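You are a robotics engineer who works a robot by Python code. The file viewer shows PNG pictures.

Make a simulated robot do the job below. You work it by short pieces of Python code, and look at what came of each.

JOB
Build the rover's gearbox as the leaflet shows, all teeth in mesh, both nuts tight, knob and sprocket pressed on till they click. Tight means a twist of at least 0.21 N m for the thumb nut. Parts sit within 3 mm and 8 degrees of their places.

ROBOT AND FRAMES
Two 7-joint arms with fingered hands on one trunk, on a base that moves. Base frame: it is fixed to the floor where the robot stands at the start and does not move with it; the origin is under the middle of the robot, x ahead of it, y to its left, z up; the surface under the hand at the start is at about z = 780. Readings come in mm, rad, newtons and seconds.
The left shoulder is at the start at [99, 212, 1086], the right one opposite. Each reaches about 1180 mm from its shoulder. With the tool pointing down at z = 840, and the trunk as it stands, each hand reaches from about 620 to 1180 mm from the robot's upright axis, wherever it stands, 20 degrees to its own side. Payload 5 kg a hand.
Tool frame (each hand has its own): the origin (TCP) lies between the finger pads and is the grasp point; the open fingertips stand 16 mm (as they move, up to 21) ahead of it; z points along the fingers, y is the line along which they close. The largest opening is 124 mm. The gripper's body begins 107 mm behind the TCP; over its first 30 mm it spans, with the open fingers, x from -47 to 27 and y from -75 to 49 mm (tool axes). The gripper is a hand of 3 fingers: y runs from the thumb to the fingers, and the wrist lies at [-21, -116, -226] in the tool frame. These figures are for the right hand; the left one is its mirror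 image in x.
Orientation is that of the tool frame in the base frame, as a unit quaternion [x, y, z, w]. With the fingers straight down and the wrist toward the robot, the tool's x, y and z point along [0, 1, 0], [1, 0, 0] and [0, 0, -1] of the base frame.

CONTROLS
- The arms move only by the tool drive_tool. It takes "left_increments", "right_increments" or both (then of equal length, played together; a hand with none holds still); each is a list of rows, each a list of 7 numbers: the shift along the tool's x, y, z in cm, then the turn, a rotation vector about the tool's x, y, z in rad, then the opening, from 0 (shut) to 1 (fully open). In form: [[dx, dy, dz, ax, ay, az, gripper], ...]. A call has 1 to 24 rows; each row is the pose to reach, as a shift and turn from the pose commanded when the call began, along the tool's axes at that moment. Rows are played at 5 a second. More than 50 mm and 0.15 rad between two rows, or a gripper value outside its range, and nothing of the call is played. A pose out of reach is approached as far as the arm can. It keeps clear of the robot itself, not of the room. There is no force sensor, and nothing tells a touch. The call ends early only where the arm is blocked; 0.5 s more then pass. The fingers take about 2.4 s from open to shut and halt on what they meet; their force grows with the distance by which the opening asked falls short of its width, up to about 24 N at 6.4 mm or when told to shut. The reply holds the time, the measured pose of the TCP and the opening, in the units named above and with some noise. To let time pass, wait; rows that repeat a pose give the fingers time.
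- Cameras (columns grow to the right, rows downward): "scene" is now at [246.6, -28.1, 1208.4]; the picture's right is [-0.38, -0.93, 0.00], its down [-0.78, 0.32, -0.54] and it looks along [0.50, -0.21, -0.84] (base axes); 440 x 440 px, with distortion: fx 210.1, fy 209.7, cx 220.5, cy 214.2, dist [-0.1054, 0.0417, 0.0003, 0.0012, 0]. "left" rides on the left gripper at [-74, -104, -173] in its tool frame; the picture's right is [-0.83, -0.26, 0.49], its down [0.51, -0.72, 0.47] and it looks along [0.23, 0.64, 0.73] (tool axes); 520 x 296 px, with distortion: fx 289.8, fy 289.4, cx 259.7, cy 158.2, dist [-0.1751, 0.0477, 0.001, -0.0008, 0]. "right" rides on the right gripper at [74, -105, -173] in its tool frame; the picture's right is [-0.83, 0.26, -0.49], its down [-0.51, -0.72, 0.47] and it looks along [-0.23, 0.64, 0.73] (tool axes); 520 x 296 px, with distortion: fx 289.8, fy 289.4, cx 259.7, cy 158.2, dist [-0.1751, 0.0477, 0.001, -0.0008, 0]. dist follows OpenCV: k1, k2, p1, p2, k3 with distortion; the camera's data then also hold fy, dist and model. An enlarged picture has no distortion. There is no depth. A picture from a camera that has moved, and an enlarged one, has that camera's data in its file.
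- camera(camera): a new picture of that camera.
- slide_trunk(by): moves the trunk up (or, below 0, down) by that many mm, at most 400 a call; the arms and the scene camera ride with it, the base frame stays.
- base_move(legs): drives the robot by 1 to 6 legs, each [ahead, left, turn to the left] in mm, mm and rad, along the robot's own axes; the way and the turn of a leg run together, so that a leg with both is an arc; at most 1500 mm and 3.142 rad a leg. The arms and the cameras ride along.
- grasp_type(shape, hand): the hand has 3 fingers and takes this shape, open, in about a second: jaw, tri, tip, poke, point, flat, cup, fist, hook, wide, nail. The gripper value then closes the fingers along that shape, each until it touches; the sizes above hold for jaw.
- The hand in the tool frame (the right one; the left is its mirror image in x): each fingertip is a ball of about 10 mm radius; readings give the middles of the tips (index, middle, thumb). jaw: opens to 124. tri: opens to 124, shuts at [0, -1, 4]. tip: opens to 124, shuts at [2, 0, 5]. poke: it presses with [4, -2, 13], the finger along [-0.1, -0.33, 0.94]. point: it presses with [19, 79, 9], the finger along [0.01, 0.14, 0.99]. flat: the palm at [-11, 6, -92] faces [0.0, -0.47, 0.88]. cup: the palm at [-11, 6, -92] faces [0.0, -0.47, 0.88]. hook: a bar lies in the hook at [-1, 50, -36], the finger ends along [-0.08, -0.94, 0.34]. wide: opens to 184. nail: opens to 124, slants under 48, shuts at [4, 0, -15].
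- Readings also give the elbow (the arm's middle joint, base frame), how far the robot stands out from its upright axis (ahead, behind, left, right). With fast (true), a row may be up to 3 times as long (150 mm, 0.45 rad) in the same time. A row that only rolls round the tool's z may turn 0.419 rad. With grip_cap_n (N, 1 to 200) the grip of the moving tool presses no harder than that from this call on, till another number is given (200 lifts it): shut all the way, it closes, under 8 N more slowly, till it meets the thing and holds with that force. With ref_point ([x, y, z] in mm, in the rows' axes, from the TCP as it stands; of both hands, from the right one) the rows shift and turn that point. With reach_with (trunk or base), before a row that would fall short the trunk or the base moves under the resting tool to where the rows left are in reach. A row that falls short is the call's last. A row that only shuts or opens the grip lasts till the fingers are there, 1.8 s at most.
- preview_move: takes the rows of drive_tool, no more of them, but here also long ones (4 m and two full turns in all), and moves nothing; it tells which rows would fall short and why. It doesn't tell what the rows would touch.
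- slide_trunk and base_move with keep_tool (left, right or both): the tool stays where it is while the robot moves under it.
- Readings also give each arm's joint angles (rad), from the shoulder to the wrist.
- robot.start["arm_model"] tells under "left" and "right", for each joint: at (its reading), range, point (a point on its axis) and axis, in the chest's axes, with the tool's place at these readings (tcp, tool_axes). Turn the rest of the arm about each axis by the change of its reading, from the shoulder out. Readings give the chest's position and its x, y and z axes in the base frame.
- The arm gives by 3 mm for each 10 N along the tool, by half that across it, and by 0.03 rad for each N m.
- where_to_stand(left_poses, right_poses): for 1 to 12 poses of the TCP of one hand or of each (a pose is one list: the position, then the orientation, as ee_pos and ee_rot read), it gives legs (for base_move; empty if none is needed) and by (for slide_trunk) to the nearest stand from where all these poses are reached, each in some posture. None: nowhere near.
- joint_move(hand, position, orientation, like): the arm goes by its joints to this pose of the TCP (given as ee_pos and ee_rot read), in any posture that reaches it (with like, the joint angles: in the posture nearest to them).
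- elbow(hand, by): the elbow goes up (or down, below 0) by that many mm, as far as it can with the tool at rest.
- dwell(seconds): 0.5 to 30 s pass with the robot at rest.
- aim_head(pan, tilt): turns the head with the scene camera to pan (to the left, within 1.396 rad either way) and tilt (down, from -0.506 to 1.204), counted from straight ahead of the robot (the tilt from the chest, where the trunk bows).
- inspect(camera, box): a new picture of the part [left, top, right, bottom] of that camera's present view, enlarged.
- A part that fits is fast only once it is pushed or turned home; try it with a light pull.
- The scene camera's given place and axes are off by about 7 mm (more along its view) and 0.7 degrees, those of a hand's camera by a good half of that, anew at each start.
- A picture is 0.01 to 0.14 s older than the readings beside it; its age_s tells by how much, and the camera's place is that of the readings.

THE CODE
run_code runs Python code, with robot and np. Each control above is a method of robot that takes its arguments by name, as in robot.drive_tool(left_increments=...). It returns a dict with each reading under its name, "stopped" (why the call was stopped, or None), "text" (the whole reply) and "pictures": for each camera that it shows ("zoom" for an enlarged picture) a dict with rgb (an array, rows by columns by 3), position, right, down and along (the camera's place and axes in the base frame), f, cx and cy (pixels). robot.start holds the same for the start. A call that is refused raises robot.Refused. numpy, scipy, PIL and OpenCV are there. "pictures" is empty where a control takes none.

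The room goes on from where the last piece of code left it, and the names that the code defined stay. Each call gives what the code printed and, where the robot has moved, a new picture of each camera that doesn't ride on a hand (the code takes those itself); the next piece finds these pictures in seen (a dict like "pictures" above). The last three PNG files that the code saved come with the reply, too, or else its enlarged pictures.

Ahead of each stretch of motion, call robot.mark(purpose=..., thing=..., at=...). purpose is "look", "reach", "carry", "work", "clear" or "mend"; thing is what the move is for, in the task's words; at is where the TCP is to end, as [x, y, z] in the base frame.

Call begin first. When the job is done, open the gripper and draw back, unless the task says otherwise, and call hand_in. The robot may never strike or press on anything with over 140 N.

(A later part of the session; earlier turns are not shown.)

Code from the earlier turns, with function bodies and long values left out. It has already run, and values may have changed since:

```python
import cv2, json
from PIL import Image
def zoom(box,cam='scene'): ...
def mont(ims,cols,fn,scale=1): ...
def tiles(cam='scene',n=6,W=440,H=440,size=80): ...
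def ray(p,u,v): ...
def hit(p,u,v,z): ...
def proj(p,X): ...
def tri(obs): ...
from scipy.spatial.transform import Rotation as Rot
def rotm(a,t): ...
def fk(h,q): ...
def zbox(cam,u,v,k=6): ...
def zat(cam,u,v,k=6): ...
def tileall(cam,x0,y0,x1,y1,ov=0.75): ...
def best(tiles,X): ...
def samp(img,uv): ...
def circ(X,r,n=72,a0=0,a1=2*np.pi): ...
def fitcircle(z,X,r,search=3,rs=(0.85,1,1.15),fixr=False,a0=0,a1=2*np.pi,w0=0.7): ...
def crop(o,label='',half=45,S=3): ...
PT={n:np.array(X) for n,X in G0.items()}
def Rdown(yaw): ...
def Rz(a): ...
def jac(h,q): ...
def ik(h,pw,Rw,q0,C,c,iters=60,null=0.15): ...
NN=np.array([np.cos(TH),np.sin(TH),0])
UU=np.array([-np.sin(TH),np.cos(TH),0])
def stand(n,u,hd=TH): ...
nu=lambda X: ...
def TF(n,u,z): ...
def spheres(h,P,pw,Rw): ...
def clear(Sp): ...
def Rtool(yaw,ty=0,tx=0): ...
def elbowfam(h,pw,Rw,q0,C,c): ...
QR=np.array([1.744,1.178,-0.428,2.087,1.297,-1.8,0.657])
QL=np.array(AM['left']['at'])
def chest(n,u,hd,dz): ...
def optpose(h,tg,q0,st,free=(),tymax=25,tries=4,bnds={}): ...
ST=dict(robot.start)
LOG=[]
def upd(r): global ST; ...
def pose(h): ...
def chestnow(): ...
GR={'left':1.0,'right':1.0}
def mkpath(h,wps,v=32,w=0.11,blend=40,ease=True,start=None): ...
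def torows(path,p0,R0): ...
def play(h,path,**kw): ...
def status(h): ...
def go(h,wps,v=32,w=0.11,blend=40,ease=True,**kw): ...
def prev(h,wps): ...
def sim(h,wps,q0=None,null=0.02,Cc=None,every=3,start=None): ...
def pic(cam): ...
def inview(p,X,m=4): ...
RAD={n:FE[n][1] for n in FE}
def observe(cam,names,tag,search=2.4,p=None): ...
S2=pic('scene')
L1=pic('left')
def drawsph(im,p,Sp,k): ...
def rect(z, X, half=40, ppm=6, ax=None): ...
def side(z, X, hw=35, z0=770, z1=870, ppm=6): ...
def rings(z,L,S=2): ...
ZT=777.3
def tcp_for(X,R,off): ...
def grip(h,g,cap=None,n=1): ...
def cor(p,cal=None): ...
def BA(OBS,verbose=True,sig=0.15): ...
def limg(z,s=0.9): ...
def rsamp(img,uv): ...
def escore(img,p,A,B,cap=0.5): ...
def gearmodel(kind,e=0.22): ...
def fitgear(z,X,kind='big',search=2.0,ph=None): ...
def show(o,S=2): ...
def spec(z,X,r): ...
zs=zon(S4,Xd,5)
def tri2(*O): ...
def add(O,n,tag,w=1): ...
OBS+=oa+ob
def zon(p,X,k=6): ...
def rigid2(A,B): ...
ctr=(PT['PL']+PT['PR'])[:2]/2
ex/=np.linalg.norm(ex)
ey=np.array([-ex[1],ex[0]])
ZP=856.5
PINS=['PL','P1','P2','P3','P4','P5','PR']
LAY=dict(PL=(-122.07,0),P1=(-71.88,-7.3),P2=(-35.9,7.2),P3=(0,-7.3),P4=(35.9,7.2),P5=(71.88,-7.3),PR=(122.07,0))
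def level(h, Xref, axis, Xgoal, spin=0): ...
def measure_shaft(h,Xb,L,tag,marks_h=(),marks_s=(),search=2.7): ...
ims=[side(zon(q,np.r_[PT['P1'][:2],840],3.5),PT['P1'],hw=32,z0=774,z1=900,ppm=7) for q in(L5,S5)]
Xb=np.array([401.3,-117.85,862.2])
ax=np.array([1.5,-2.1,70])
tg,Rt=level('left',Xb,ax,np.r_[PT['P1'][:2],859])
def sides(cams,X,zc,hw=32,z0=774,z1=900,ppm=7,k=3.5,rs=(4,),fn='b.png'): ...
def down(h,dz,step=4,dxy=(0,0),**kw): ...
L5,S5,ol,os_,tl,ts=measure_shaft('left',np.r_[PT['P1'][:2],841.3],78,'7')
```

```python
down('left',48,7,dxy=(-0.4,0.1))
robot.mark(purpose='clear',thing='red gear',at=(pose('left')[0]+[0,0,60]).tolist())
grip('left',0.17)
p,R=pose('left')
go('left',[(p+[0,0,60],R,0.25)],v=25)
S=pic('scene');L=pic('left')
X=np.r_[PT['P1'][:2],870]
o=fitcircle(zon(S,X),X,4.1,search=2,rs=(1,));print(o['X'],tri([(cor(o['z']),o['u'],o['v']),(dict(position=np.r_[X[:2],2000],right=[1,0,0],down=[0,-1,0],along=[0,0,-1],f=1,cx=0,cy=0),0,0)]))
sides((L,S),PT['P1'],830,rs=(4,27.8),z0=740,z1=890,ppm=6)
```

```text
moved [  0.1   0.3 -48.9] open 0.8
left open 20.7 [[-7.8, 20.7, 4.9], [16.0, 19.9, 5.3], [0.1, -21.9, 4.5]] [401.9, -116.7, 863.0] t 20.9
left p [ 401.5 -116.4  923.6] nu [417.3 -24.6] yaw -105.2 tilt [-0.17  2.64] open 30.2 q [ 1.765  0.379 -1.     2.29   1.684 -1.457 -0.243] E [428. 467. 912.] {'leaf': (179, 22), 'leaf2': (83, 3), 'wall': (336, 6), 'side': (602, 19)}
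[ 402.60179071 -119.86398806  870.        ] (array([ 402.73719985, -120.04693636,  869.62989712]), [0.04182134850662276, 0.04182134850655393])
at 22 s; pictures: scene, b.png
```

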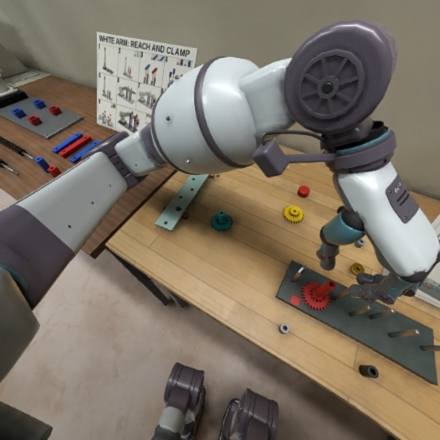

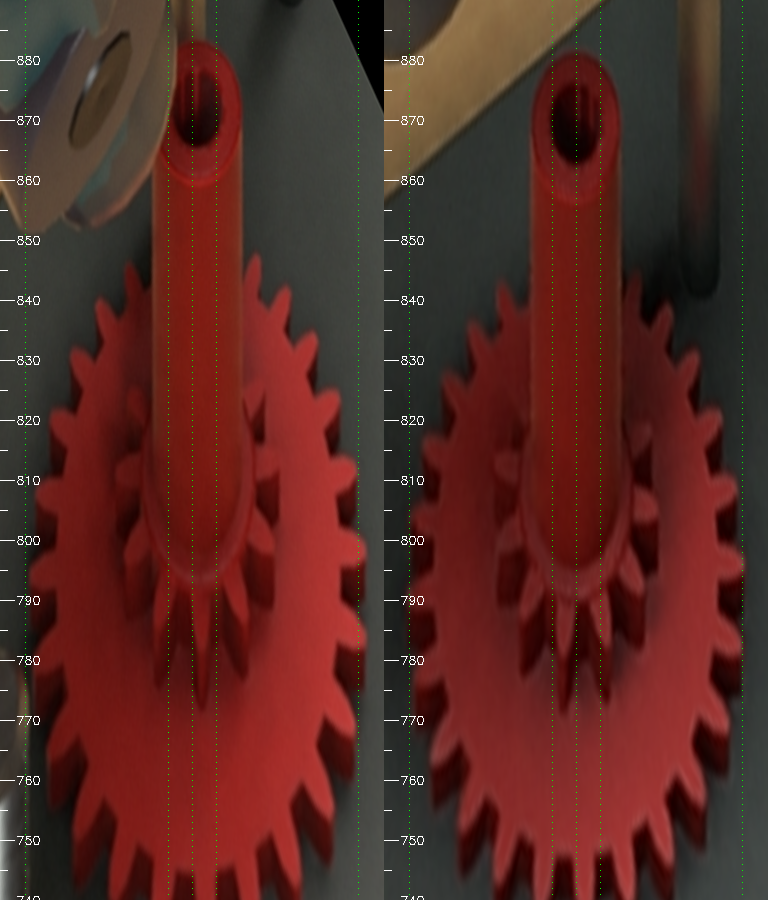

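```python
PT['redA']=np.r_[PT['P1'][:2],869.6];RAD['redA']=4.1;ZB=791.5
zs_=zs if False else None
L1['tag']='l1';q=cor(L1)
for n,uv in dict(blockback=(221,58),blockfront=(283,29),baseback=(221,85),frontL=(310,38)).items(): print(n,nu(hit(q,*uv,780)))
a=hit(q,221,58,780);o_,d_=ray(q,201,0);t=(a@UU-o_@UU)/(d_@UU);print('slope pt',nu(o_+d_*t))
print({n:nu(PT[n]) for n in('wA','wB','pillar2')})
def spheres(h,P,pw,Rw):
    S,E,W=P[1],P[3],P[5]; sg=1 if h=='right' else -1; L=[]
    for t,r in ((.3,80),(.55,75),(.8,62),(1,68)): L.append((*(S+(E-S)*t),r))
    for t,r in ((.2,50),(.46,72),(.57,77),(.68,72),(.87,44),(1,50)): L.append((*(E+(W-E)*t),r))
    for x,y,zz,r in ((-21,-83,-182,40),(-15,-50,-140,36),(-10,-15,-120,36),(-5,28,-92,30),(74,-105,-178,22),(45,-100,-180,15),(5,-55,-85,26),(0,-50,-55,16),(9,50,-55,14),(-16,50,-55,14),(0,-35,-22,13),(9,38,-22,13),(-16,38,-22,13)):
        L.append((*(pw+Rw@[sg*x,y,zz]),r))
    return np.array(L)
def segd(n,z,a,b):
    a=np.array(a,float);d=np.array(b,float)-a;t=np.clip(((n-a[0])*d[0]+(z-a[1])*d[1])/(d@d),0,1);return np.hypot(n-a[0]-t*d[0],z-a[1]-t*d[1])
def clear(Sp):
    n=Sp[:,:3]@NN;u=Sp[:,:3]@UU;z=Sp[:,2];r=Sp[:,3]
    db=segd(n,z,(526,780),(681,1044));dk=segd(n,z,(719,780),(660,1010))
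    du=np.maximum(np.maximum(u+149,-581-u),0);duk=np.maximum(np.maximum(u+205,-525-u),0)
    dl=np.minimum(np.hypot(db,du),np.hypot(dk,duk))-r
    return dict(leaf=dl,leaf2=np.hypot(db,np.maximum(470-u,0))-r,wall=863-n-r,side=u+695-r,low=np.r_[z[:10]-r[:10]-np.where(n[:10]+r[:10]>280,835,0)])
for tg in ((811,-328,792),(810,-398,792),(803,-452,825)):
    for st in ((20,130,-0.8,0),(30,130,-1.05,0),(30,60,-1.1,0),(30,130,-1.05,150)):
        optpose('left',tg,QL,st,tymax=16 if tg[1]>-350 else 25,tries=3)
```

```text
blockback [ 716. -248.  780.]
blockfront [ 571. -226.  780.]
baseback [ 718. -158.  780.]
frontL [ 531. -155.  780.]
slope pt [ 673. -248.  905.]
{'wA': array([ 812., -333.,  787.]), 'wB': array([ 813., -404.,  787.]), 'pillar2': array([ 804., -459.,  833.])}
left (811, -328, 792) stand [ 20.  130.   -0.8   0. ] clr 17 yaw -103 ty 16 E [667. 207. 920.] W [ 796. -206. 1015.] [ 1.76  0.51 -1.02  1.43  1.21 -1.13 -0.55] {'leaf': (17, 14), 'leaf2': (195, 2), 'wall': (17, 9), 'side': (304, 19), 'low': (17, 3)}
left (811, -328, 792) stand [ 30.   130.    -1.05   0.  ] clr 15 yaw -79 ty 3 E [708. 213. 933.] W [ 798. -212. 1018.] [ 1.66  0.86 -0.93  1.62  1.14 -1.15  0.06] {'leaf': (15, 14), 'leaf2': (198, 2), 'wall': (15, 12), 'side': (302, 18), 'low': (30, 3)}
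left (811, -328, 792) stand [30.  60.  -1.1  0. ] clr 15 yaw -79 ty 3 E [704. 214. 942.] W [ 798. -212. 1018.] [ 1.51  1.06 -0.8   1.77  1.2  -1.13  0.06] {'leaf': (15, 14), 'leaf2': (198, 3), 'wall': (15, 12), 'side': (302, 18), 'low': (39, 3)}
left (811, -328, 792) stand [ 30.   130.    -1.05 150.  ] clr 17 yaw -103 ty 16 E [ 650.  212. 1021.] W [ 796. -206. 1015.] [ 1.18  0.74 -0.93  1.39  1.18 -0.91 -0.62] {'leaf': (17, 14), 'leaf2': (190, 3), 'wall': (17, 9), 'side': (304, 19), 'low': (105, 6)}
left (810, -398, 792) stand [ 20.  130.   -0.8   0. ] clr 21 yaw -116 ty 25 E [660. 154. 924.] W [ 792. -261. 1005.] [ 1.8   0.4  -1.05  1.31  1.25 -1.04 -0.85] {'leaf': (21, 14), 'leaf2': (238, 2), 'wall': (21, 9), 'side': (242, 19), 'low': (21, 3)}
left (810, -398, 792) stand [ 30.   130.    -1.05   0.  ] clr 14 yaw -86 ty 6 E [699. 138. 920.] W [ 799. -283. 1019.] [ 1.7   0.7  -0.91  1.47  1.11 -1.18 -0.12] {'leaf': (14, 14), 'leaf2': (257, 1), 'wall': (14, 9), 'side': (232, 18), 'low': (17, 3)}
left (810, -398, 792) stand [30.  60.  -1.1  0. ] clr 21 yaw -116 ty 25 E [709. 169. 934.] W [ 792. -261. 1005.] [ 1.58  0.97 -0.88  1.7   1.29 -1.   -0.72] {'leaf': (21, 14), 'leaf2': (244, 3), 'wall': (21, 9), 'side': (242, 19), 'low': (31, 3)}
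left (810, -398, 792) stand [ 30.   130.    -1.05 150.  ] clr 15 yaw -78 ty 2 E [ 686.  109. 1194.] W [ 798. -282. 1018.] [ 1.79  0.63 -1.94  1.19  1.58 -0.51  0.07] {'leaf': (15, 7), 'leaf2': (321, 2), 'wall': (15, 12), 'side': (232, 18), 'low': (133, 9)}
left (803, -452, 825) stand [ 20.  130.   -0.8   0. ] clr 15 yaw -83 ty 3 E [ 619.   29. 1227.] W [ 797. -337. 1052.] [ 2.56  0.11 -2.45  1.08  2.61 -0.48 -0.47] {'leaf': (15, 6), 'leaf2': (359, 1), 'wall': (16, 9), 'side': (177, 18), 'low': (167, 9)}
left (803, -452, 825) stand [ 30.   130.    -1.05   0.  ] clr 10 yaw -72 ty -4 E [683.  74. 913.] W [ 803. -330. 1048.] [ 1.72  0.56 -0.8   1.35  1.03 -1.27  0.12] {'leaf': (10, 6), 'leaf2': (291, 1), 'wall': (10, 9), 'side': (180, 18), 'low': (10, 3)}
left (803, -452, 825) stand [30.  60.  -1.1  0. ] clr 15 yaw -74 ty -2 E [704.  79. 918.] W [ 798. -333. 1050.] [ 1.64  0.78 -0.78  1.56  1.1  -1.26  0.14] {'leaf': (15, 6), 'leaf2': (319, 1), 'wall': (15, 13), 'side': (179, 18), 'low': (15, 3)}
left (803, -452, 825) stand [ 30.   130.    -1.05 150.  ] clr 26 yaw -117 ty 25 E [ 660.   34. 1281.] W [ 787. -315. 1039.] [ 2.02  0.45 -2.41  1.16  2.74 -0.25 -1.46] {'leaf': (26, 7), 'leaf2': (390, 1), 'wall': (26, 9), 'side': (188, 19), 'low': (154, 9)}
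at 22 s; pictures: none, as the robot has not moved
```

```python
def clear(Sp):
    n=Sp[:,:3]@NN;u=Sp[:,:3]@UU;z=Sp[:,2];r=Sp[:,3]
    db=segd(n,z,(526,780),(681,1044));dk=segd(n,z,(718,780),(648,985))
    du=np.maximum(np.maximum(u+149,-581-u),0);duk=np.maximum(np.maximum(u+215,-520-u),0)
    dl=np.minimum(np.hypot(db,du),np.hypot(dk,duk))-r
    return dict(leaf=dl,leaf2=np.hypot(db,np.maximum(470-u,0))-r,wall=863-n-r,side=u+695-r,low=np.r_[z[:10]-r[:10]-np.where(n[:10]+r[:10]>280,835,0)])
def simbase(legs,keep=None,q=None,ps=None,steps=5):
    x,y,hd=ST['robot x, y, heading'];C,c=chestnow();Cl=Rz(-hd)@C;cl_=Rz(-hd)@(c-[x,y,0])
    Q={h:np.array(ST[h+'_joint angles']) for h in('left','right')};Q.update(q or {});pos=np.array([x,y,0.])
    for a,l,t in legs:
        for k in range(steps*4):
            pos=pos+Rz(hd+t/steps/8)@[a,l,0]/steps/4;hd+=t/steps/4;C,c=Rz(hd)@Cl,Rz(hd)@cl_+pos;s=''
            for h in Q:
                if h==keep: Q[h],e,m,P=ik(h,*(ps or pose(h)),Q[h],C,c,iters=12,null=0.02)
                p,R,P,A=fk(h,Q[h]);p,R,P=C@p+c,C@R,P@C.T+c;cl=clear(spheres(h,P,p,R))
                s+=' | %s %s E%s %s'%(h[0],nu(p),nu(P[3]),{k:round(v.min()) for k,v in cl.items() if v.min()<120})+(' m%.2f e%.0f'%(m,e) if h==keep else '')
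            if k%4==3: print(nu(pos)[:2],round(hd,2),s)
    return Q,(C,c)
ent=(TF(745,-30,935),Rtool(-80))
q=sim('left',[(TF(500,10,945),Rtool(-98)),ent],every=4)
legs=[[-10,120,-0.25],[25,45,-0.8]]
Q,Cc=simbase(legs,'left',{'left':q},ent)
q=sim('left',[(TF(800,-130,850),Rtool(-80,5)),(TF(812,-333,830),Rtool(-80,4)),(TF(812,-333,792),)],q0=Q['left'],Cc=Cc,start=ent,every=2)
```

```text
0 [429. -20. 927.] err 0 marg 0.24 [ 1.78  0.39 -1.    2.27  1.69 -1.46 -0.25] E [428. 472. 919.] {'leaf': (174, 22), 'leaf2': (87, 3), 'wall': (327, 7), 'side': (611, 19), 'low': (16, 3)}
4 [538.   4. 943.] err 0 marg 0.46 [ 1.86  0.41 -1.    2.05  1.68 -1.47 -0.31] E [436. 481. 954.] {'leaf': (122, 22), 'leaf2': (98, 3), 'wall': (243, 9), 'side': (634, 19), 'low': (51, 3)}
8 [653. -15. 939.] err 0 marg 0.58 [ 1.91  0.32 -1.05  1.78  1.6  -1.43 -0.35] E [463. 444. 973.] {'leaf': (70, 18), 'leaf2': (86, 3), 'wall': (145, 9), 'side': (616, 18), 'low': (70, 3)}
12 [745. -30. 935.] err 0 marg 0.62 [ 1.96  0.22 -1.08  1.53  1.55 -1.39 -0.4 ] E [486. 404. 991.] {'leaf': (89, 13), 'leaf2': (88, 3), 'wall': (67, 9), 'side': (600, 18), 'low': (88, 3)}
[-7. 23.] -0.05  | l [745. -30. 935.] E[496. 413. 993.] {'leaf': 89, 'leaf2': 78, 'wall': 67, 'low': 90} m0.63 e0 | r [ 692. -251. 1094.] E[ 390. -566. 1029.] {'leaf': 62, 'wall': 104, 'side': 61}
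[-13.  46.] -0.1  | l [745. -30. 935.] E[506. 421. 994.] {'leaf': 89, 'leaf2': 67, 'wall': 67, 'low': 91} m0.64 e0 | r [ 672. -262. 1094.] E[ 355. -562. 1029.] {'leaf': 64, 'side': 65}
[-17.  70.] -0.15  | l [745. -30. 935.] E[516. 429. 996.] {'leaf': 89, 'leaf2': 56, 'wall': 67, 'low': 93} m0.65 e0 | r [ 652. -272. 1094.] E[ 320. -555. 1029.] {'leaf': 59, 'side': 72}
[-20.  94.] -0.2  | l [745. -30. 935.] E[528. 437. 996.] {'leaf': 89, 'leaf2': 45, 'wall': 67, 'low': 93} m0.66 e0 | r [ 631. -281. 1094.] E[ 285. -548. 1029.] {'leaf': 60, 'side': 79}
[-22. 118.] -0.25  | l [745. -30. 935.] E[540. 444. 997.] {'leaf': 89, 'leaf2': 33, 'wall': 67, 'low': 94} m0.66 e0 | r [ 609. -289. 1094.] E[ 250. -538. 1029.] {'leaf': 66, 'side': 89}
[-16. 126.] -0.41  | l [745. -30. 935.] E[569. 457. 992.] {'leaf': 89, 'leaf2': 3, 'wall': 67, 'low': 89} m0.66 e0 | r [ 542. -376. 1094.] E[ 148. -565. 1029.] {'leaf': 110, 'side': 62}
[ -9. 134.] -0.57  | l [745. -30. 935.] E[595. 469. 991.] {'leaf': 89, 'leaf2': -21, 'wall': 67, 'low': 88} m0.67 e0 | r [ 462. -452. 1094.] E[  43. -575. 1029.] {'side': 52}
[ -1. 140.] -0.73  | l [745. -30. 935.] E[ 615.  480. 1001.] {'leaf': 89, 'leaf2': -33, 'wall': 67, 'low': 98} m0.61 e0 | r [ 371. -513. 1094.] E[ -62. -568. 1029.] {'side': 59}
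[  8. 144.] -0.89  | l [745. -30. 935.] E[ 626.  493. 1027.] {'leaf': 89, 'leaf2': -29, 'wall': 67} m0.51 e0 | r [ 271. -559. 1094.] E[-165. -544. 1029.] {'side': 78}
[ 18. 148.] -1.05  | l [745. -30. 935.] E[ 624.  507. 1086.] {'leaf': 89, 'leaf2': 3, 'wall': 67} m0.43 e0 | r [ 166. -589. 1094.] E[-263. -505. 1029.] {'side': 44}
0 [750. -39. 927.] err 0 marg 0.44 [ 1.63  1.52 -0.83  2.07  1.63 -1.09 -0.02] E [ 630.  499. 1079.] {'leaf': (87, 13), 'leaf2': (-6, 3), 'wall': (64, 9), 'side': (591, 18), 'low': (170, 0)}
2 [773. -81. 891.] err 0 marg 0.50 [ 1.61  1.4  -0.85  2.01  1.5  -1.09 -0.  ] E [ 655.  458. 1046.] {'leaf': (92, 13), 'leaf2': (-41, 3), 'wall': (49, 9), 'side': (549, 18), 'low': (143, 3)}
4 [ 796. -124.  856.] err 0 marg 0.58 [ 1.6   1.28 -0.88  1.93  1.38 -1.09 -0.  ] E [ 673.  416. 1015.] {'leaf': (93, 14), 'leaf2': (-13, 3), 'wall': (33, 19), 'side': (506, 18), 'low': (112, 3)}
6 [ 803. -181.  845.] err 0 marg 0.67 [ 1.64  1.15 -0.9   1.84  1.3  -1.13  0.02] E [689. 358. 988.] {'leaf': (41, 14), 'leaf2': (50, 3), 'wall': (26, 19), 'side': (448, 18), 'low': (85, 3)}
8 [ 807. -240.  839.] err 0 marg 0.77 [ 1.69  1.01 -0.92  1.74  1.24 -1.17  0.03] E [700. 298. 970.] {'leaf': (13, 14), 'leaf2': (113, 3), 'wall': (22, 19), 'side': (389, 18), 'low': (67, 3)}
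10 [ 810. -299.  833.] err 0 marg 0.83 [ 1.73  0.89 -0.95  1.63  1.2  -1.18  0.02] E [703. 237. 959.] {'leaf': (19, 14), 'leaf2': (173, 3), 'wall': (18, 9), 'side': (330, 18), 'low': (56, 3)}
12 [ 812. -333.  803.] err 0 marg 0.86 [ 1.72  0.82 -0.97  1.55  1.16 -1.15  0.01] E [699. 206. 944.] {'leaf': (32, 14), 'leaf2': (201, 2), 'wall': (16, 9), 'side': (297, 18), 'low': (41, 3)}
13 [ 812. -333.  792.] err 0 marg 0.87 [ 1.71  0.82 -0.97  1.54  1.15 -1.13  0.01] E [698. 207. 940.] {'leaf': (29, 14), 'leaf2': (201, 2), 'wall': (16, 9), 'side': (297, 18), 'low': (37, 3)}
at 22 s; pictures: none, as the robot has not moved
```

```python
S2['tag']='s2';q=cor(S2)
print('leaf2 corner',nu(hit(q,180,154,ZT)),nu(hit(q,210,127,ZT)),nu(hit(q,98,124,ZT)))
C,c=chestnow();p,R=pose('right')
for qq,m,P in sorted(elbowfam('right',p,R,ST['right_joint angles'],C,c),key=lambda x:x[2][3,2])[::2]: print(qq.round(2),round(m,2),P[3].round(),round(np.hypot(*P[3,:2])))
print('flipped')
for qq,m,P in sorted(elbowfam('right',p,R,QR,C,c),key=lambda x:x[2][3,2])[::2]: print(qq.round(2),round(m,2),P[3].round(),round(np.hypot(*P[3,:2])))
for st in ((30,130,-0.5,0),(30,130,-0.65,0),(30,60,-0.65,0),(30,0,-0.5,0),(30,0,-0.8,0),(30,130,-0.8,0)):
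    optpose('left',(812,-333,792),QL,st,tymax=8,tries=3)
```

```text
leaf2 corner [649. 483. 777.] [834. 483. 777.] [641. 899. 777.]
[ 1.63  1.04 -0.23  2.09 -1.94  1.95 -2.54] 0.06 [ 328. -620.  982.] 702
[ 1.74  1.18 -0.42  2.09 -1.85  1.8  -2.49] 0.21 [ 290. -648. 1028.] 710
[ 1.89  1.27 -0.64  2.09 -1.78  1.69 -2.46] 0.32 [ 262. -663. 1066.] 713
[ 2.09  1.32 -0.87  2.09 -1.74  1.61 -2.44] 0.4 [ 244. -669. 1093.] 712
[ 2.29  1.36 -1.11  2.09 -1.71  1.55 -2.43] 0.42 [ 231. -672. 1115.] 711
[ 2.5   1.37 -1.34  2.09 -1.69  1.5  -2.43] 0.42 [ 220. -674. 1132.] 709
[ 2.71  1.38 -1.58  2.09 -1.67  1.46 -2.42] 0.26 [ 211. -674. 1149.] 707
[ 2.92  1.37 -1.81  2.09 -1.64  1.41 -2.42] 0.05 [ 202. -674. 1166.] 703
flipped
[ 1.64  1.05 -0.24  2.09  1.21 -1.94  0.61] 0.07 [ 326. -622.  984.] 702
[ 1.74  1.18 -0.43  2.09  1.3  -1.79  0.66] 0.21 [ 288. -649. 1030.] 710
[ 1.91  1.27 -0.65  2.09  1.36 -1.68  0.69] 0.32 [ 261. -663. 1067.] 713
[ 2.1   1.33 -0.89  2.09  1.4  -1.61  0.7 ] 0.4 [ 243. -669. 1095.] 712
[ 2.3   1.36 -1.12  2.09  1.43 -1.55  0.71] 0.42 [ 230. -672. 1116.] 711
[ 2.51  1.37 -1.36  2.09  1.46 -1.5   0.72] 0.42 [ 220. -674. 1134.] 709
[ 2.72  1.38 -1.59  2.09  1.48 -1.46  0.72] 0.25 [ 211. -674. 1150.] 706
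[ 2.93  1.37 -1.83  2.09  1.5  -1.41  0.72] 0.03 [ 202. -674. 1167.] 703
left (812, -333, 792) stand [ 30.  130.   -0.5   0. ] clr 22 yaw -85 ty 8 E [623. 183. 937.] W [ 791. -219. 1018.] [ 1.85  0.07 -1.13  1.17  1.11 -1.14 -0.28] {'leaf': (23, 14), 'leaf2': (214, 2), 'wall': (22, 22), 'side': (297, 18), 'low': (34, 3)}
left (812, -333, 792) stand [ 30.   130.    -0.65   0.  ] clr 22 yaw -85 ty 8 E [652. 192. 927.] W [ 791. -219. 1018.] [ 1.82  0.28 -1.09  1.32  1.1  -1.16 -0.21] {'leaf': (23, 14), 'leaf2': (205, 2), 'wall': (22, 9), 'side': (297, 18), 'low': (24, 3)}
left (812, -333, 792) stand [30.   60.   -0.65  0.  ] clr 22 yaw -85 ty 8 E [660. 194. 925.] W [ 791. -219. 1018.] [ 1.8   0.43 -1.09  1.48  1.14 -1.16 -0.19] {'leaf': (23, 14), 'leaf2': (211, 3), 'wall': (22, 9), 'side': (297, 18), 'low': (22, 3)}
left (812, -333, 792) stand [30.   0.  -0.5  0. ] clr 22 yaw -85 ty 8 E [636. 186. 925.] W [ 791. -219. 1018.] [ 1.81  0.35 -1.13  1.48  1.18 -1.16 -0.25] {'leaf': (23, 14), 'leaf2': (217, 3), 'wall': (22, 9), 'side': (297, 18), 'low': (22, 3)}
left (812, -333, 792) stand [30.   0.  -0.8  0. ] clr 22 yaw -85 ty 8 E [675. 199. 926.] W [ 791. -219. 1018.] [ 1.7   0.76 -1.    1.7   1.18 -1.15 -0.15] {'leaf': (23, 14), 'leaf2': (209, 3), 'wall': (22, 9), 'side': (297, 18), 'low': (23, 3)}
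left (812, -333, 792) stand [ 30.  130.   -0.8   0. ] clr 22 yaw -85 ty 8 E [678. 199. 925.] W [ 791. -219. 1018.] [ 1.78  0.49 -1.05  1.45  1.1  -1.16 -0.14] {'leaf': (23, 14), 'leaf2': (200, 2), 'wall': (22, 9), 'side': (297, 18), 'low': (22, 3)}
at 22 s; pictures: none, as the robot has not moved
```

```python
def clear(Sp):
    n=Sp[:,:3]@NN;u=Sp[:,:3]@UU;z=Sp[:,2];r=Sp[:,3]
    db=segd(n,z,(526,780),(681,1044));dk=segd(n,z,(718,780),(648,985))
    du=np.maximum(np.maximum(u+149,-581-u),0);duk=np.maximum(np.maximum(u+215,-520-u),0)
    dl=np.minimum(np.hypot(db,du),np.hypot(dk,duk))-r
    return dict(leaf=dl,leaf2=np.hypot(segd(n,z,(642,780),(797,1044)),np.maximum(478-u,0))-r,wall=863-n-r,side=u+695-r,low=np.r_[z[:10]-r[:10]-np.where(n[:10]+r[:10]>280,835,0)])
def tips(h):
    p,R=pose(h);return np.array(ST[h+'_fingertips'])@R.T+p
def tipview(h,cams,fn='a.png',r=10,k={'scene':5,'left':3,'right':3},S=2):
    T=tips(h);ims=[]
    for cm in cams:
        z=zon(cm,T.mean(0),k[cm['cam']]);im=cv2.resize(z['rgb'],None,fx=S,fy=S,interpolation=cv2.INTER_CUBIC);drawsph(im,cor(z),np.c_[T,[r]*3],S);ims.append(im)
    mont(ims,len(ims),fn,0.8)
tipview('left',(S,L))
legs=[[29,131,-0.47]]
Q,Cc=simbase(legs)
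p,R,P,A=fk('left',Q['left']);st=(Cc[0]@p+Cc[1],Cc[0]@R)
Rw=Rtool(-75,0,2.7);print(np.degrees(Rw[2,:2]))
q=sim('left',[(TF(560,-20,930),Rtool(-100)),(TF(760,-40,880),Rtool(-80)),(TF(805,-140,825),Rw),(TF(809,-333,822),),(TF(809,-333,792),)],q0=Q['left'],Cc=Cc,start=st,every=2)
```

```text
[ 1. 26.] -0.09  | l [414. -37. 923.] E[471. 451. 912.] {'low': 9} | r [ 688. -278. 1094.] E[ 372. -579. 1029.] {'leaf': 64, 'wall': 110, 'side': 48}
[ 4. 53.] -0.19  | l [410. -49. 923.] E[512. 432. 912.] {'leaf2': 117, 'low': 9} | r [ 660. -314. 1094.] E[ 317. -585. 1029.] {'leaf': 60, 'side': 42}
[10. 79.] -0.28  | l [405. -61. 923.] E[552. 409. 912.] {'leaf2': 93, 'low': 9} | r [ 628. -348. 1094.] E[ 262. -585. 1029.] {'leaf': 60, 'side': 42}
[ 19. 105.] -0.38  | l [399. -72. 923.] E[589. 382. 912.] {'leaf2': 80, 'low': 9} | r [ 594. -379. 1094.] E[ 207. -580. 1029.] {'leaf': 73, 'side': 47}
[ 30. 129.] -0.47  | l [391. -82. 923.] E[623. 352. 912.] {'leaf2': 83, 'low': 9} | r [ 557. -406. 1094.] E[ 153. -570. 1029.] {'leaf': 98, 'side': 57}
[ 0.         -2.69900081]
0 [404. -77. 924.] err 0 marg 0.23 [ 1.77  0.41 -0.99  2.29  1.68 -1.45 -0.23] E [623. 365. 916.] {'leaf': (183, 20), 'leaf2': (73, 3), 'wall': (172, 3), 'side': (557, 19), 'low': (13, 3)}
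2 [461. -56. 926.] err 0 marg 0.24 [ 1.78  0.52 -0.96  2.27  1.65 -1.43 -0.17] E [619. 417. 929.] {'leaf': (141, 22), 'leaf2': (46, 3), 'wall': (176, 3), 'side': (574, 19), 'low': (26, 3)}
4 [518. -35. 928.] err 0 marg 0.28 [ 1.79  0.61 -0.94  2.23  1.6  -1.42 -0.11] E [611. 459. 942.] {'leaf': (103, 22), 'leaf2': (43, 3), 'wall': (184, 3), 'side': (594, 19), 'low': (39, 3)}
6 [577. -22. 926.] err 0 marg 0.34 [ 1.79  0.67 -0.94  2.17  1.55 -1.41 -0.07] E [604. 484. 950.] {'leaf': (77, 19), 'leaf2': (51, 3), 'wall': (176, 6), 'side': (607, 19), 'low': (47, 3)}
8 [636. -28. 911.] err 0 marg 0.45 [ 1.79  0.67 -0.96  2.06  1.5  -1.38 -0.09] E [603. 484. 949.] {'leaf': (58, 19), 'leaf2': (51, 3), 'wall': (148, 7), 'side': (603, 19), 'low': (46, 3)}
10 [695. -33. 896.] err 0 marg 0.57 [ 1.79  0.65 -0.98  1.95  1.44 -1.35 -0.1 ] E [606. 478. 948.] {'leaf': (69, 13), 'leaf2': (48, 3), 'wall': (104, 9), 'side': (597, 18), 'low': (45, 3)}
12 [753. -41. 881.] err 0 marg 0.69 [ 1.8   0.62 -0.99  1.82  1.39 -1.32 -0.11] E [611. 463. 947.] {'leaf': (103, 13), 'leaf2': (44, 3), 'wall': (58, 9), 'side': (589, 18), 'low': (44, 3)}
14 [781. -87. 854.] err 0 marg 0.71 [ 1.82  0.52 -1.04  1.69  1.31 -1.3  -0.08] E [623. 417. 942.] {'leaf': (113, 12), 'leaf2': (48, 3), 'wall': (35, 9), 'side': (542, 18), 'low': (39, 3)}
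16 [ 802. -137.  828.] err 0 marg 0.73 [ 1.83  0.41 -1.09  1.56  1.25 -1.27 -0.06] E [631. 364. 939.] {'leaf': (73, 14), 'leaf2': (77, 3), 'wall': (17, 9), 'side': (491, 18), 'low': (36, 3)}
18 [ 806. -198.  824.] err 0 marg 0.70 [ 1.86  0.29 -1.12  1.44  1.21 -1.26 -0.05] E [636. 306. 945.] {'leaf': (28, 14), 'leaf2': (125, 3), 'wall': (13, 9), 'side': (430, 18), 'low': (42, 3)}
20 [ 807. -259.  823.] err 0 marg 0.57 [ 1.89  0.17 -1.14  1.3   1.19 -1.23 -0.06] E [635. 247. 954.] {'leaf': (23, 14), 'leaf2': (182, 3), 'wall': (12, 9), 'side': (369, 18), 'low': (51, 3)}
22 [ 809. -320.  822.] err 0 marg 0.44 [ 1.92  0.04 -1.15  1.13  1.18 -1.2  -0.09] E [625. 185. 967.] {'leaf': (21, 7), 'leaf2': (245, 3), 'wall': (11, 9), 'side': (308, 18), 'low': (64, 3)}
24 [ 809. -333.  792.] err 0 marg 0.41 [ 1.89  0.01 -1.17  1.08  1.17 -1.16 -0.11] E [618. 171. 956.] {'leaf': (19, 7), 'leaf2': (258, 3), 'wall': (11, 9), 'side': (295, 18), 'low': (53, 3)}
at 22 s; pictures: a.png
```

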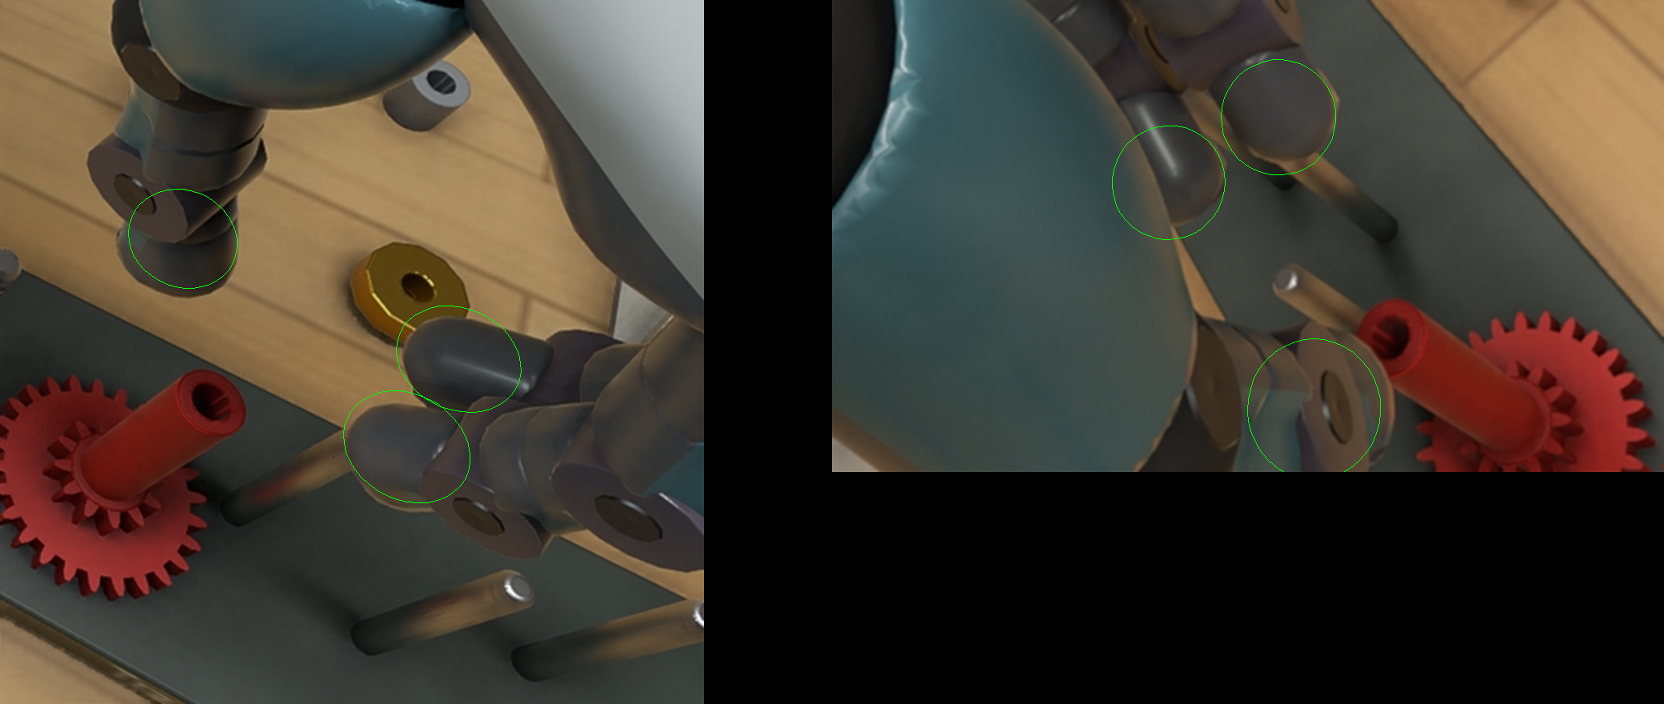

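```python
robot.mark(purpose='reach',thing='white spacer',at=TF(809,-333,793).tolist())
r=upd(robot.base_move(legs=[[29,131,-0.47]]));print(r['text'])
status('left');status('right')
```

```text
time_s: 24.2
left_ee_pos: [361.7, -166.3, 923.9]
left_ee_rot: [0.887, -0.461, -0.011, 0.019]
left_opening: 30.2
left_shape: jaw
left_fingertips: [[-7.6, 24.8, 5.2], [16.0, 24.4, 5.1], [0.7, -25.8, 3.8]]
left_joint angles: [1.765, 0.379, -1.0, 2.29, 1.684, -1.457, -0.243]
left_elbow: [686.6, 207.1, 909.1]
right_ee_pos: [450.6, -519.5, 1093.1]
right_ee_rot: [0.853, 0.523, 0.001, 0.0]
right_opening: 123.7
right_shape: jaw
right_fingertips: [[9.0, 70.9, 4.0], [-15.2, 72.0, 4.1], [0.1, -71.9, 2.1]]
right_joint angles: [1.74, 1.18, -0.428, 2.089, -1.845, 1.796, -2.484]
right_elbow: [22.6, -588.6, 1027.5]
trunk travel left (down, up): [-276.0, 287.0]
robot x, y, heading: [56.7, 117.1, -0.468]
stands out: [737.0, 297.0, 448.0, 743.0]
chest position: [131.1, 80.4, 1098.5]
chest axes: [[0.72, -0.3664, -0.5893], [0.4539, 0.8911, 0.0004], [0.525, -0.2678, 0.8079]]
head pan, tilt: [0.3, 0.949]
left p [ 361.7 -166.3  923.9] nu [389.6 -82. ] yaw -132.1 tilt [-0.11  2.51] open 30.2 q [ 1.765  0.379 -1.     2.29   1.684 -1.457 -0.243] E [622. 350. 912.] {'leaf': (190, 20), 'leaf2': (85, 3), 'wall': (173, 3), 'side': (553, 19), 'low': (9, 3)}
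right p [ 450.6 -519.5 1093.1] nu [ 554.5 -406.8] yaw -14.2 tilt [0.1  0.06] open 123.7 q [ 1.74   1.18  -0.428  2.089 -1.845  1.796 -2.484] E [ 151. -572. 1029.] {'leaf': (100, 21), 'leaf2': (860, 14), 'wall': (244, 18), 'side': (55, 3), 'low': (255, 5)}
at 24 s; pictures: scene
```

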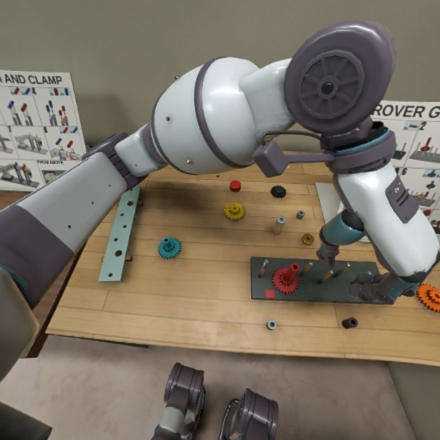

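```python
S8=pic('scene');S8['tag']='s8'
o8,ims=observe('scene',['redA','teal','yellow','pillar','grey','grey2','black1','orange','hD','hE','hF','hG','PL','nut2'],'s8',p=S8,search=3.2)
mont(ims,7,'a.png')
```

```text
at 24 s; pictures: a.png
```

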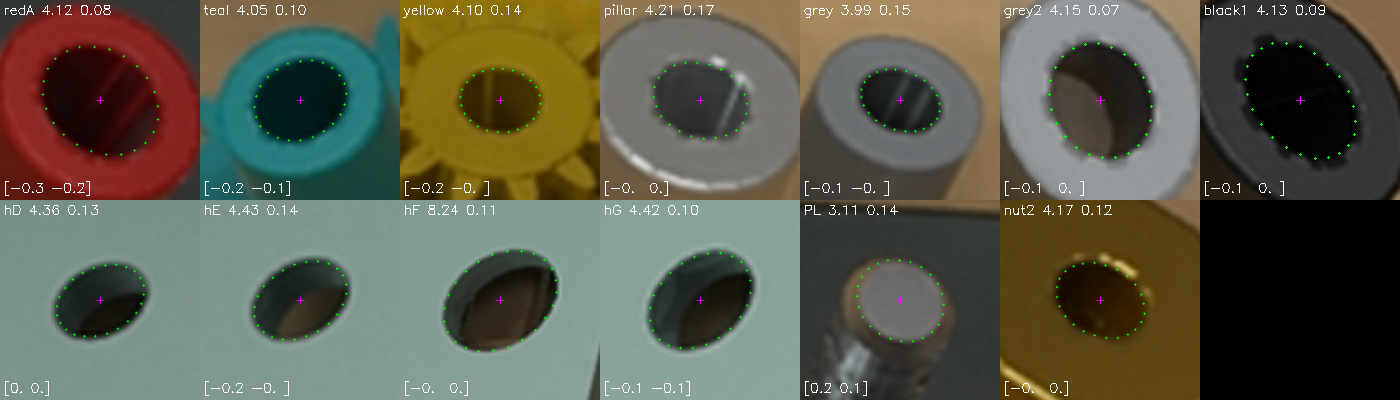

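```python
OBS+=o8
Rw=Rtool(-75,0,-2.7)
r=go('left',[(TF(560,-20,925),Rtool(-105,0,-2.7)),(TF(750,-30,885),Rtool(-82,0,-2.7)),(TF(795,-110,835),Rw,0.26)],v=32,blend=80)
L9=pic('left');L9['tag']='l9';S9=pic('scene');S9['tag']='s9'
Image.fromarray(cv2.resize(L9['rgb'],None,fx=2,fy=2,interpolation=cv2.INTER_CUBIC)).save('a.png')
def armview(h,Sp,box,fn='b.png',k=2.4):
    z=zoom(box);z['cam']='scene';im=cv2.resize(z['rgb'],None,fx=k,fy=k,interpolation=cv2.INTER_CUBIC)
    pw,Rw=pose(h);C,c=chestnow();P=fk(h,ST[h+'_joint angles'])[2]@C.T+c;drawsph(im,cor(z),spheres(h,P,pw,Rw),k);Image.fromarray(im).save(fn)
armview('left',S9,[190,50,360,220])
```

```text
left p [ 750.8 -283.5  834.9] nu [ 795.  -110.1] yaw -75.3 tilt [-0.04  2.52] open 31.3 q [ 1.726  0.469 -0.965  1.658  1.213 -1.262 -0.086] E [612. 395. 905.] {'leaf': (106, 21), 'leaf2': (53, 3), 'wall': (26, 19), 'side': (523, 18), 'low': (2, 3)}
at 28 s; pictures: scene, a.png, b.png
```

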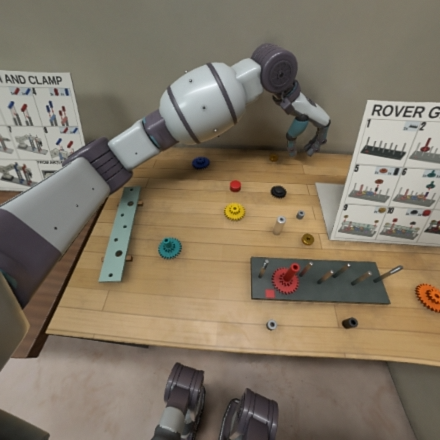

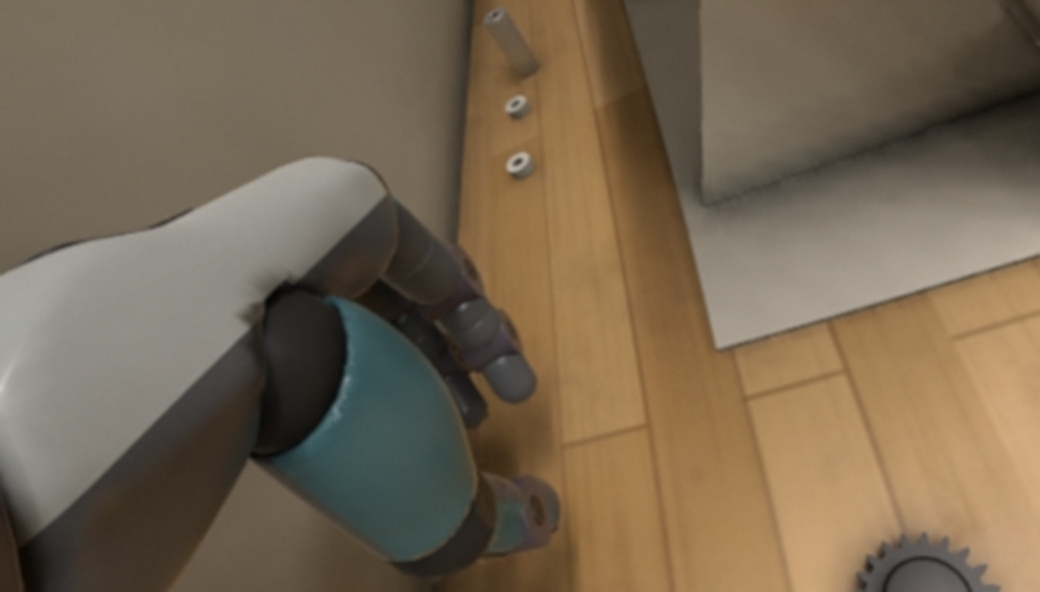

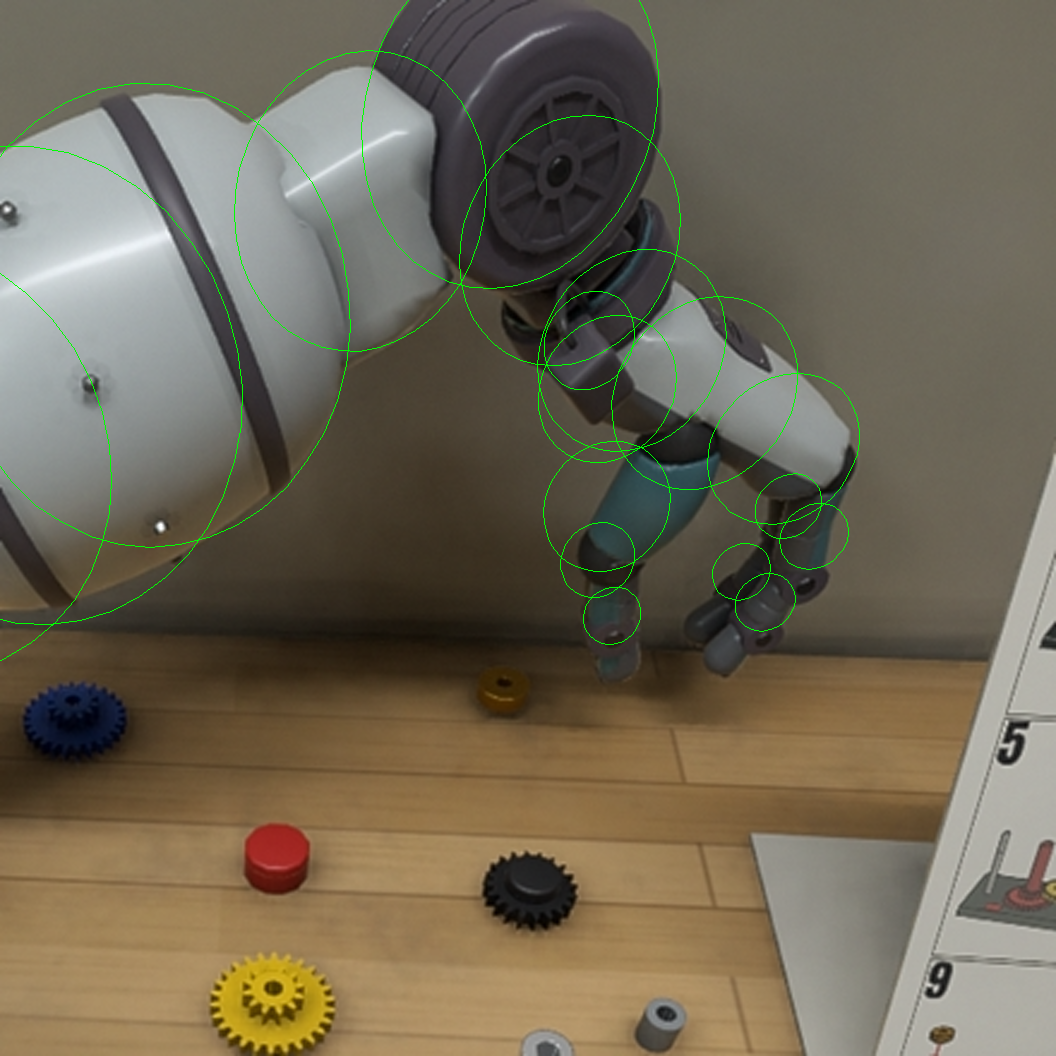

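```python
o9,ims=observe('left',['wA','wB','pillar2'],'l9',p=L9,search=4)
mont(ims,3,'a.png')
OBS+=o9;BA(OBS,verbose=False)
print({n:(PT[n].round(1),nu(PT[n])) for n in('wA','wB','pillar2','PL','yellow')})
q=cor(L9)
z=zoom([200,0,400,114],'left');z['cam']='left';z['tag']='l9'
Image.fromarray(cv2.resize(z['rgb'],None,fx=2,fy=2,interpolation=cv2.INTER_CUBIC)).save('b.png')
print('edge',[nu(hit(q,*uv,ZT)) for uv in((229,122),(233,60),(237,5))])
b0=hit(q,351.5,102.5,780);print('block',nu(b0),nu(hit(q,519,45,780)));o_,d_=ray(q,349.5,0);t=(b0@UU-o_@UU)/(d_@UU);print('slope pt',nu(o_+d_*t))
# elbow policy
a,b=LOG[-2],LOG[-1]
GR['left']=0.25
for null in (0,0.003,0.01):
    q_=sim('left',[(TF(560,-20,925),Rtool(-105,0,-2.7)),(TF(750,-30,885),Rtool(-82,0,-2.7)),(TF(795,-110,835),Rw,0.26)],q0=a['left_joint angles'],null=null,every=99,start=(np.array(a['left_ee_pos']),Rot.from_quat(a['left_ee_rot']).as_matrix()))
GR['left']=0.26
print(b['left_joint angles'])
```

```text
scene [-1.78 -0.69 -6.01] [-0.016 -0.846 -0.396] [0.3 1.2 1.6 0.4 0.4 0.5]
left [ 1.48 -1.35 -2.11] [ 0.015  0.244 -0.266] [1.  1.  1.5 0.6 0.6 0.7]
right [2.54 4.61 4.17] [-0.483  0.4    0.223] [1.9 1.9 2.  1.9 1.8 1. ]
rms 0.12 worst [('PL', 's4', 0.34), ('knob', 's1', 0.55), ('red', 'l1', 0.17), ('red', 's0', 0.16)]
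{'wA': (array([ 719.5, -505.1,  786.3]), array([ 814., -333.,  786.])), 'wB': (array([ 704.4, -574.6,  786.3]), array([ 814., -404.,  786.])), 'pillar2': (array([ 683.1, -626.3,  833.1]), array([ 805., -459.,  833.])), 'PL': (array([421.2, -72.7, 872.1]), array([427.,  22., 872.])), 'yellow': (array([601.7, -55. , 795. ]), array([599.,  80., 795.]))}
edge [array([ 866., -290.,  777.]), array([ 866., -433.,  777.]), array([ 867., -643.,  777.])]
block [ 708. -239.  780.] [ 543. -233.  780.]
slope pt [ 677. -239.  887.]
0 [402. -77. 924.] err 0 marg 0.23 [ 1.76  0.41 -0.99  2.29  1.68 -1.46 -0.24] E [621. 363. 914.] {'leaf': (184, 20), 'leaf2': (75, 3), 'wall': (174, 3), 'side': (557, 19), 'low': (11, 3)}
16 [ 795. -110.  835.] err 0 marg 0.76 [ 1.73  0.48 -0.98  1.66  1.22 -1.25 -0.08] E [613. 399. 908.] {'leaf': (107, 21), 'leaf2': (52, 3), 'wall': (26, 19), 'side': (523, 18), 'low': (5, 3)}
0 [402. -77. 924.] err 0 marg 0.23 [ 1.76  0.41 -0.99  2.29  1.68 -1.46 -0.24] E [621. 364. 914.] {'leaf': (184, 20), 'leaf2': (75, 3), 'wall': (174, 3), 'side': (557, 19), 'low': (11, 3)}
16 [ 795. -110.  835.] err 0 marg 0.76 [ 1.74  0.48 -0.99  1.66  1.22 -1.24 -0.07] E [614. 401. 911.] {'leaf': (107, 21), 'leaf2': (51, 3), 'wall': (26, 19), 'side': (523, 18), 'low': (8, 3)}
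0 [402. -77. 924.] err 0 marg 0.23 [ 1.76  0.41 -0.99  2.29  1.68 -1.45 -0.24] E [621. 364. 915.] {'leaf': (184, 20), 'leaf2': (75, 3), 'wall': (174, 3), 'side': (557, 19), 'low': (12, 3)}
16 [ 795. -110.  835.] err 0 marg 0.78 [ 1.75  0.49 -1.01  1.66  1.23 -1.23 -0.07] E [615. 403. 916.] {'leaf': (107, 21), 'leaf2': (50, 3), 'wall': (26, 19), 'side': (523, 18), 'low': (13, 3)}
[1.726, 0.469, -0.965, 1.658, 1.213, -1.262, -0.086]
at 28 s; pictures: a.png, b.png
```

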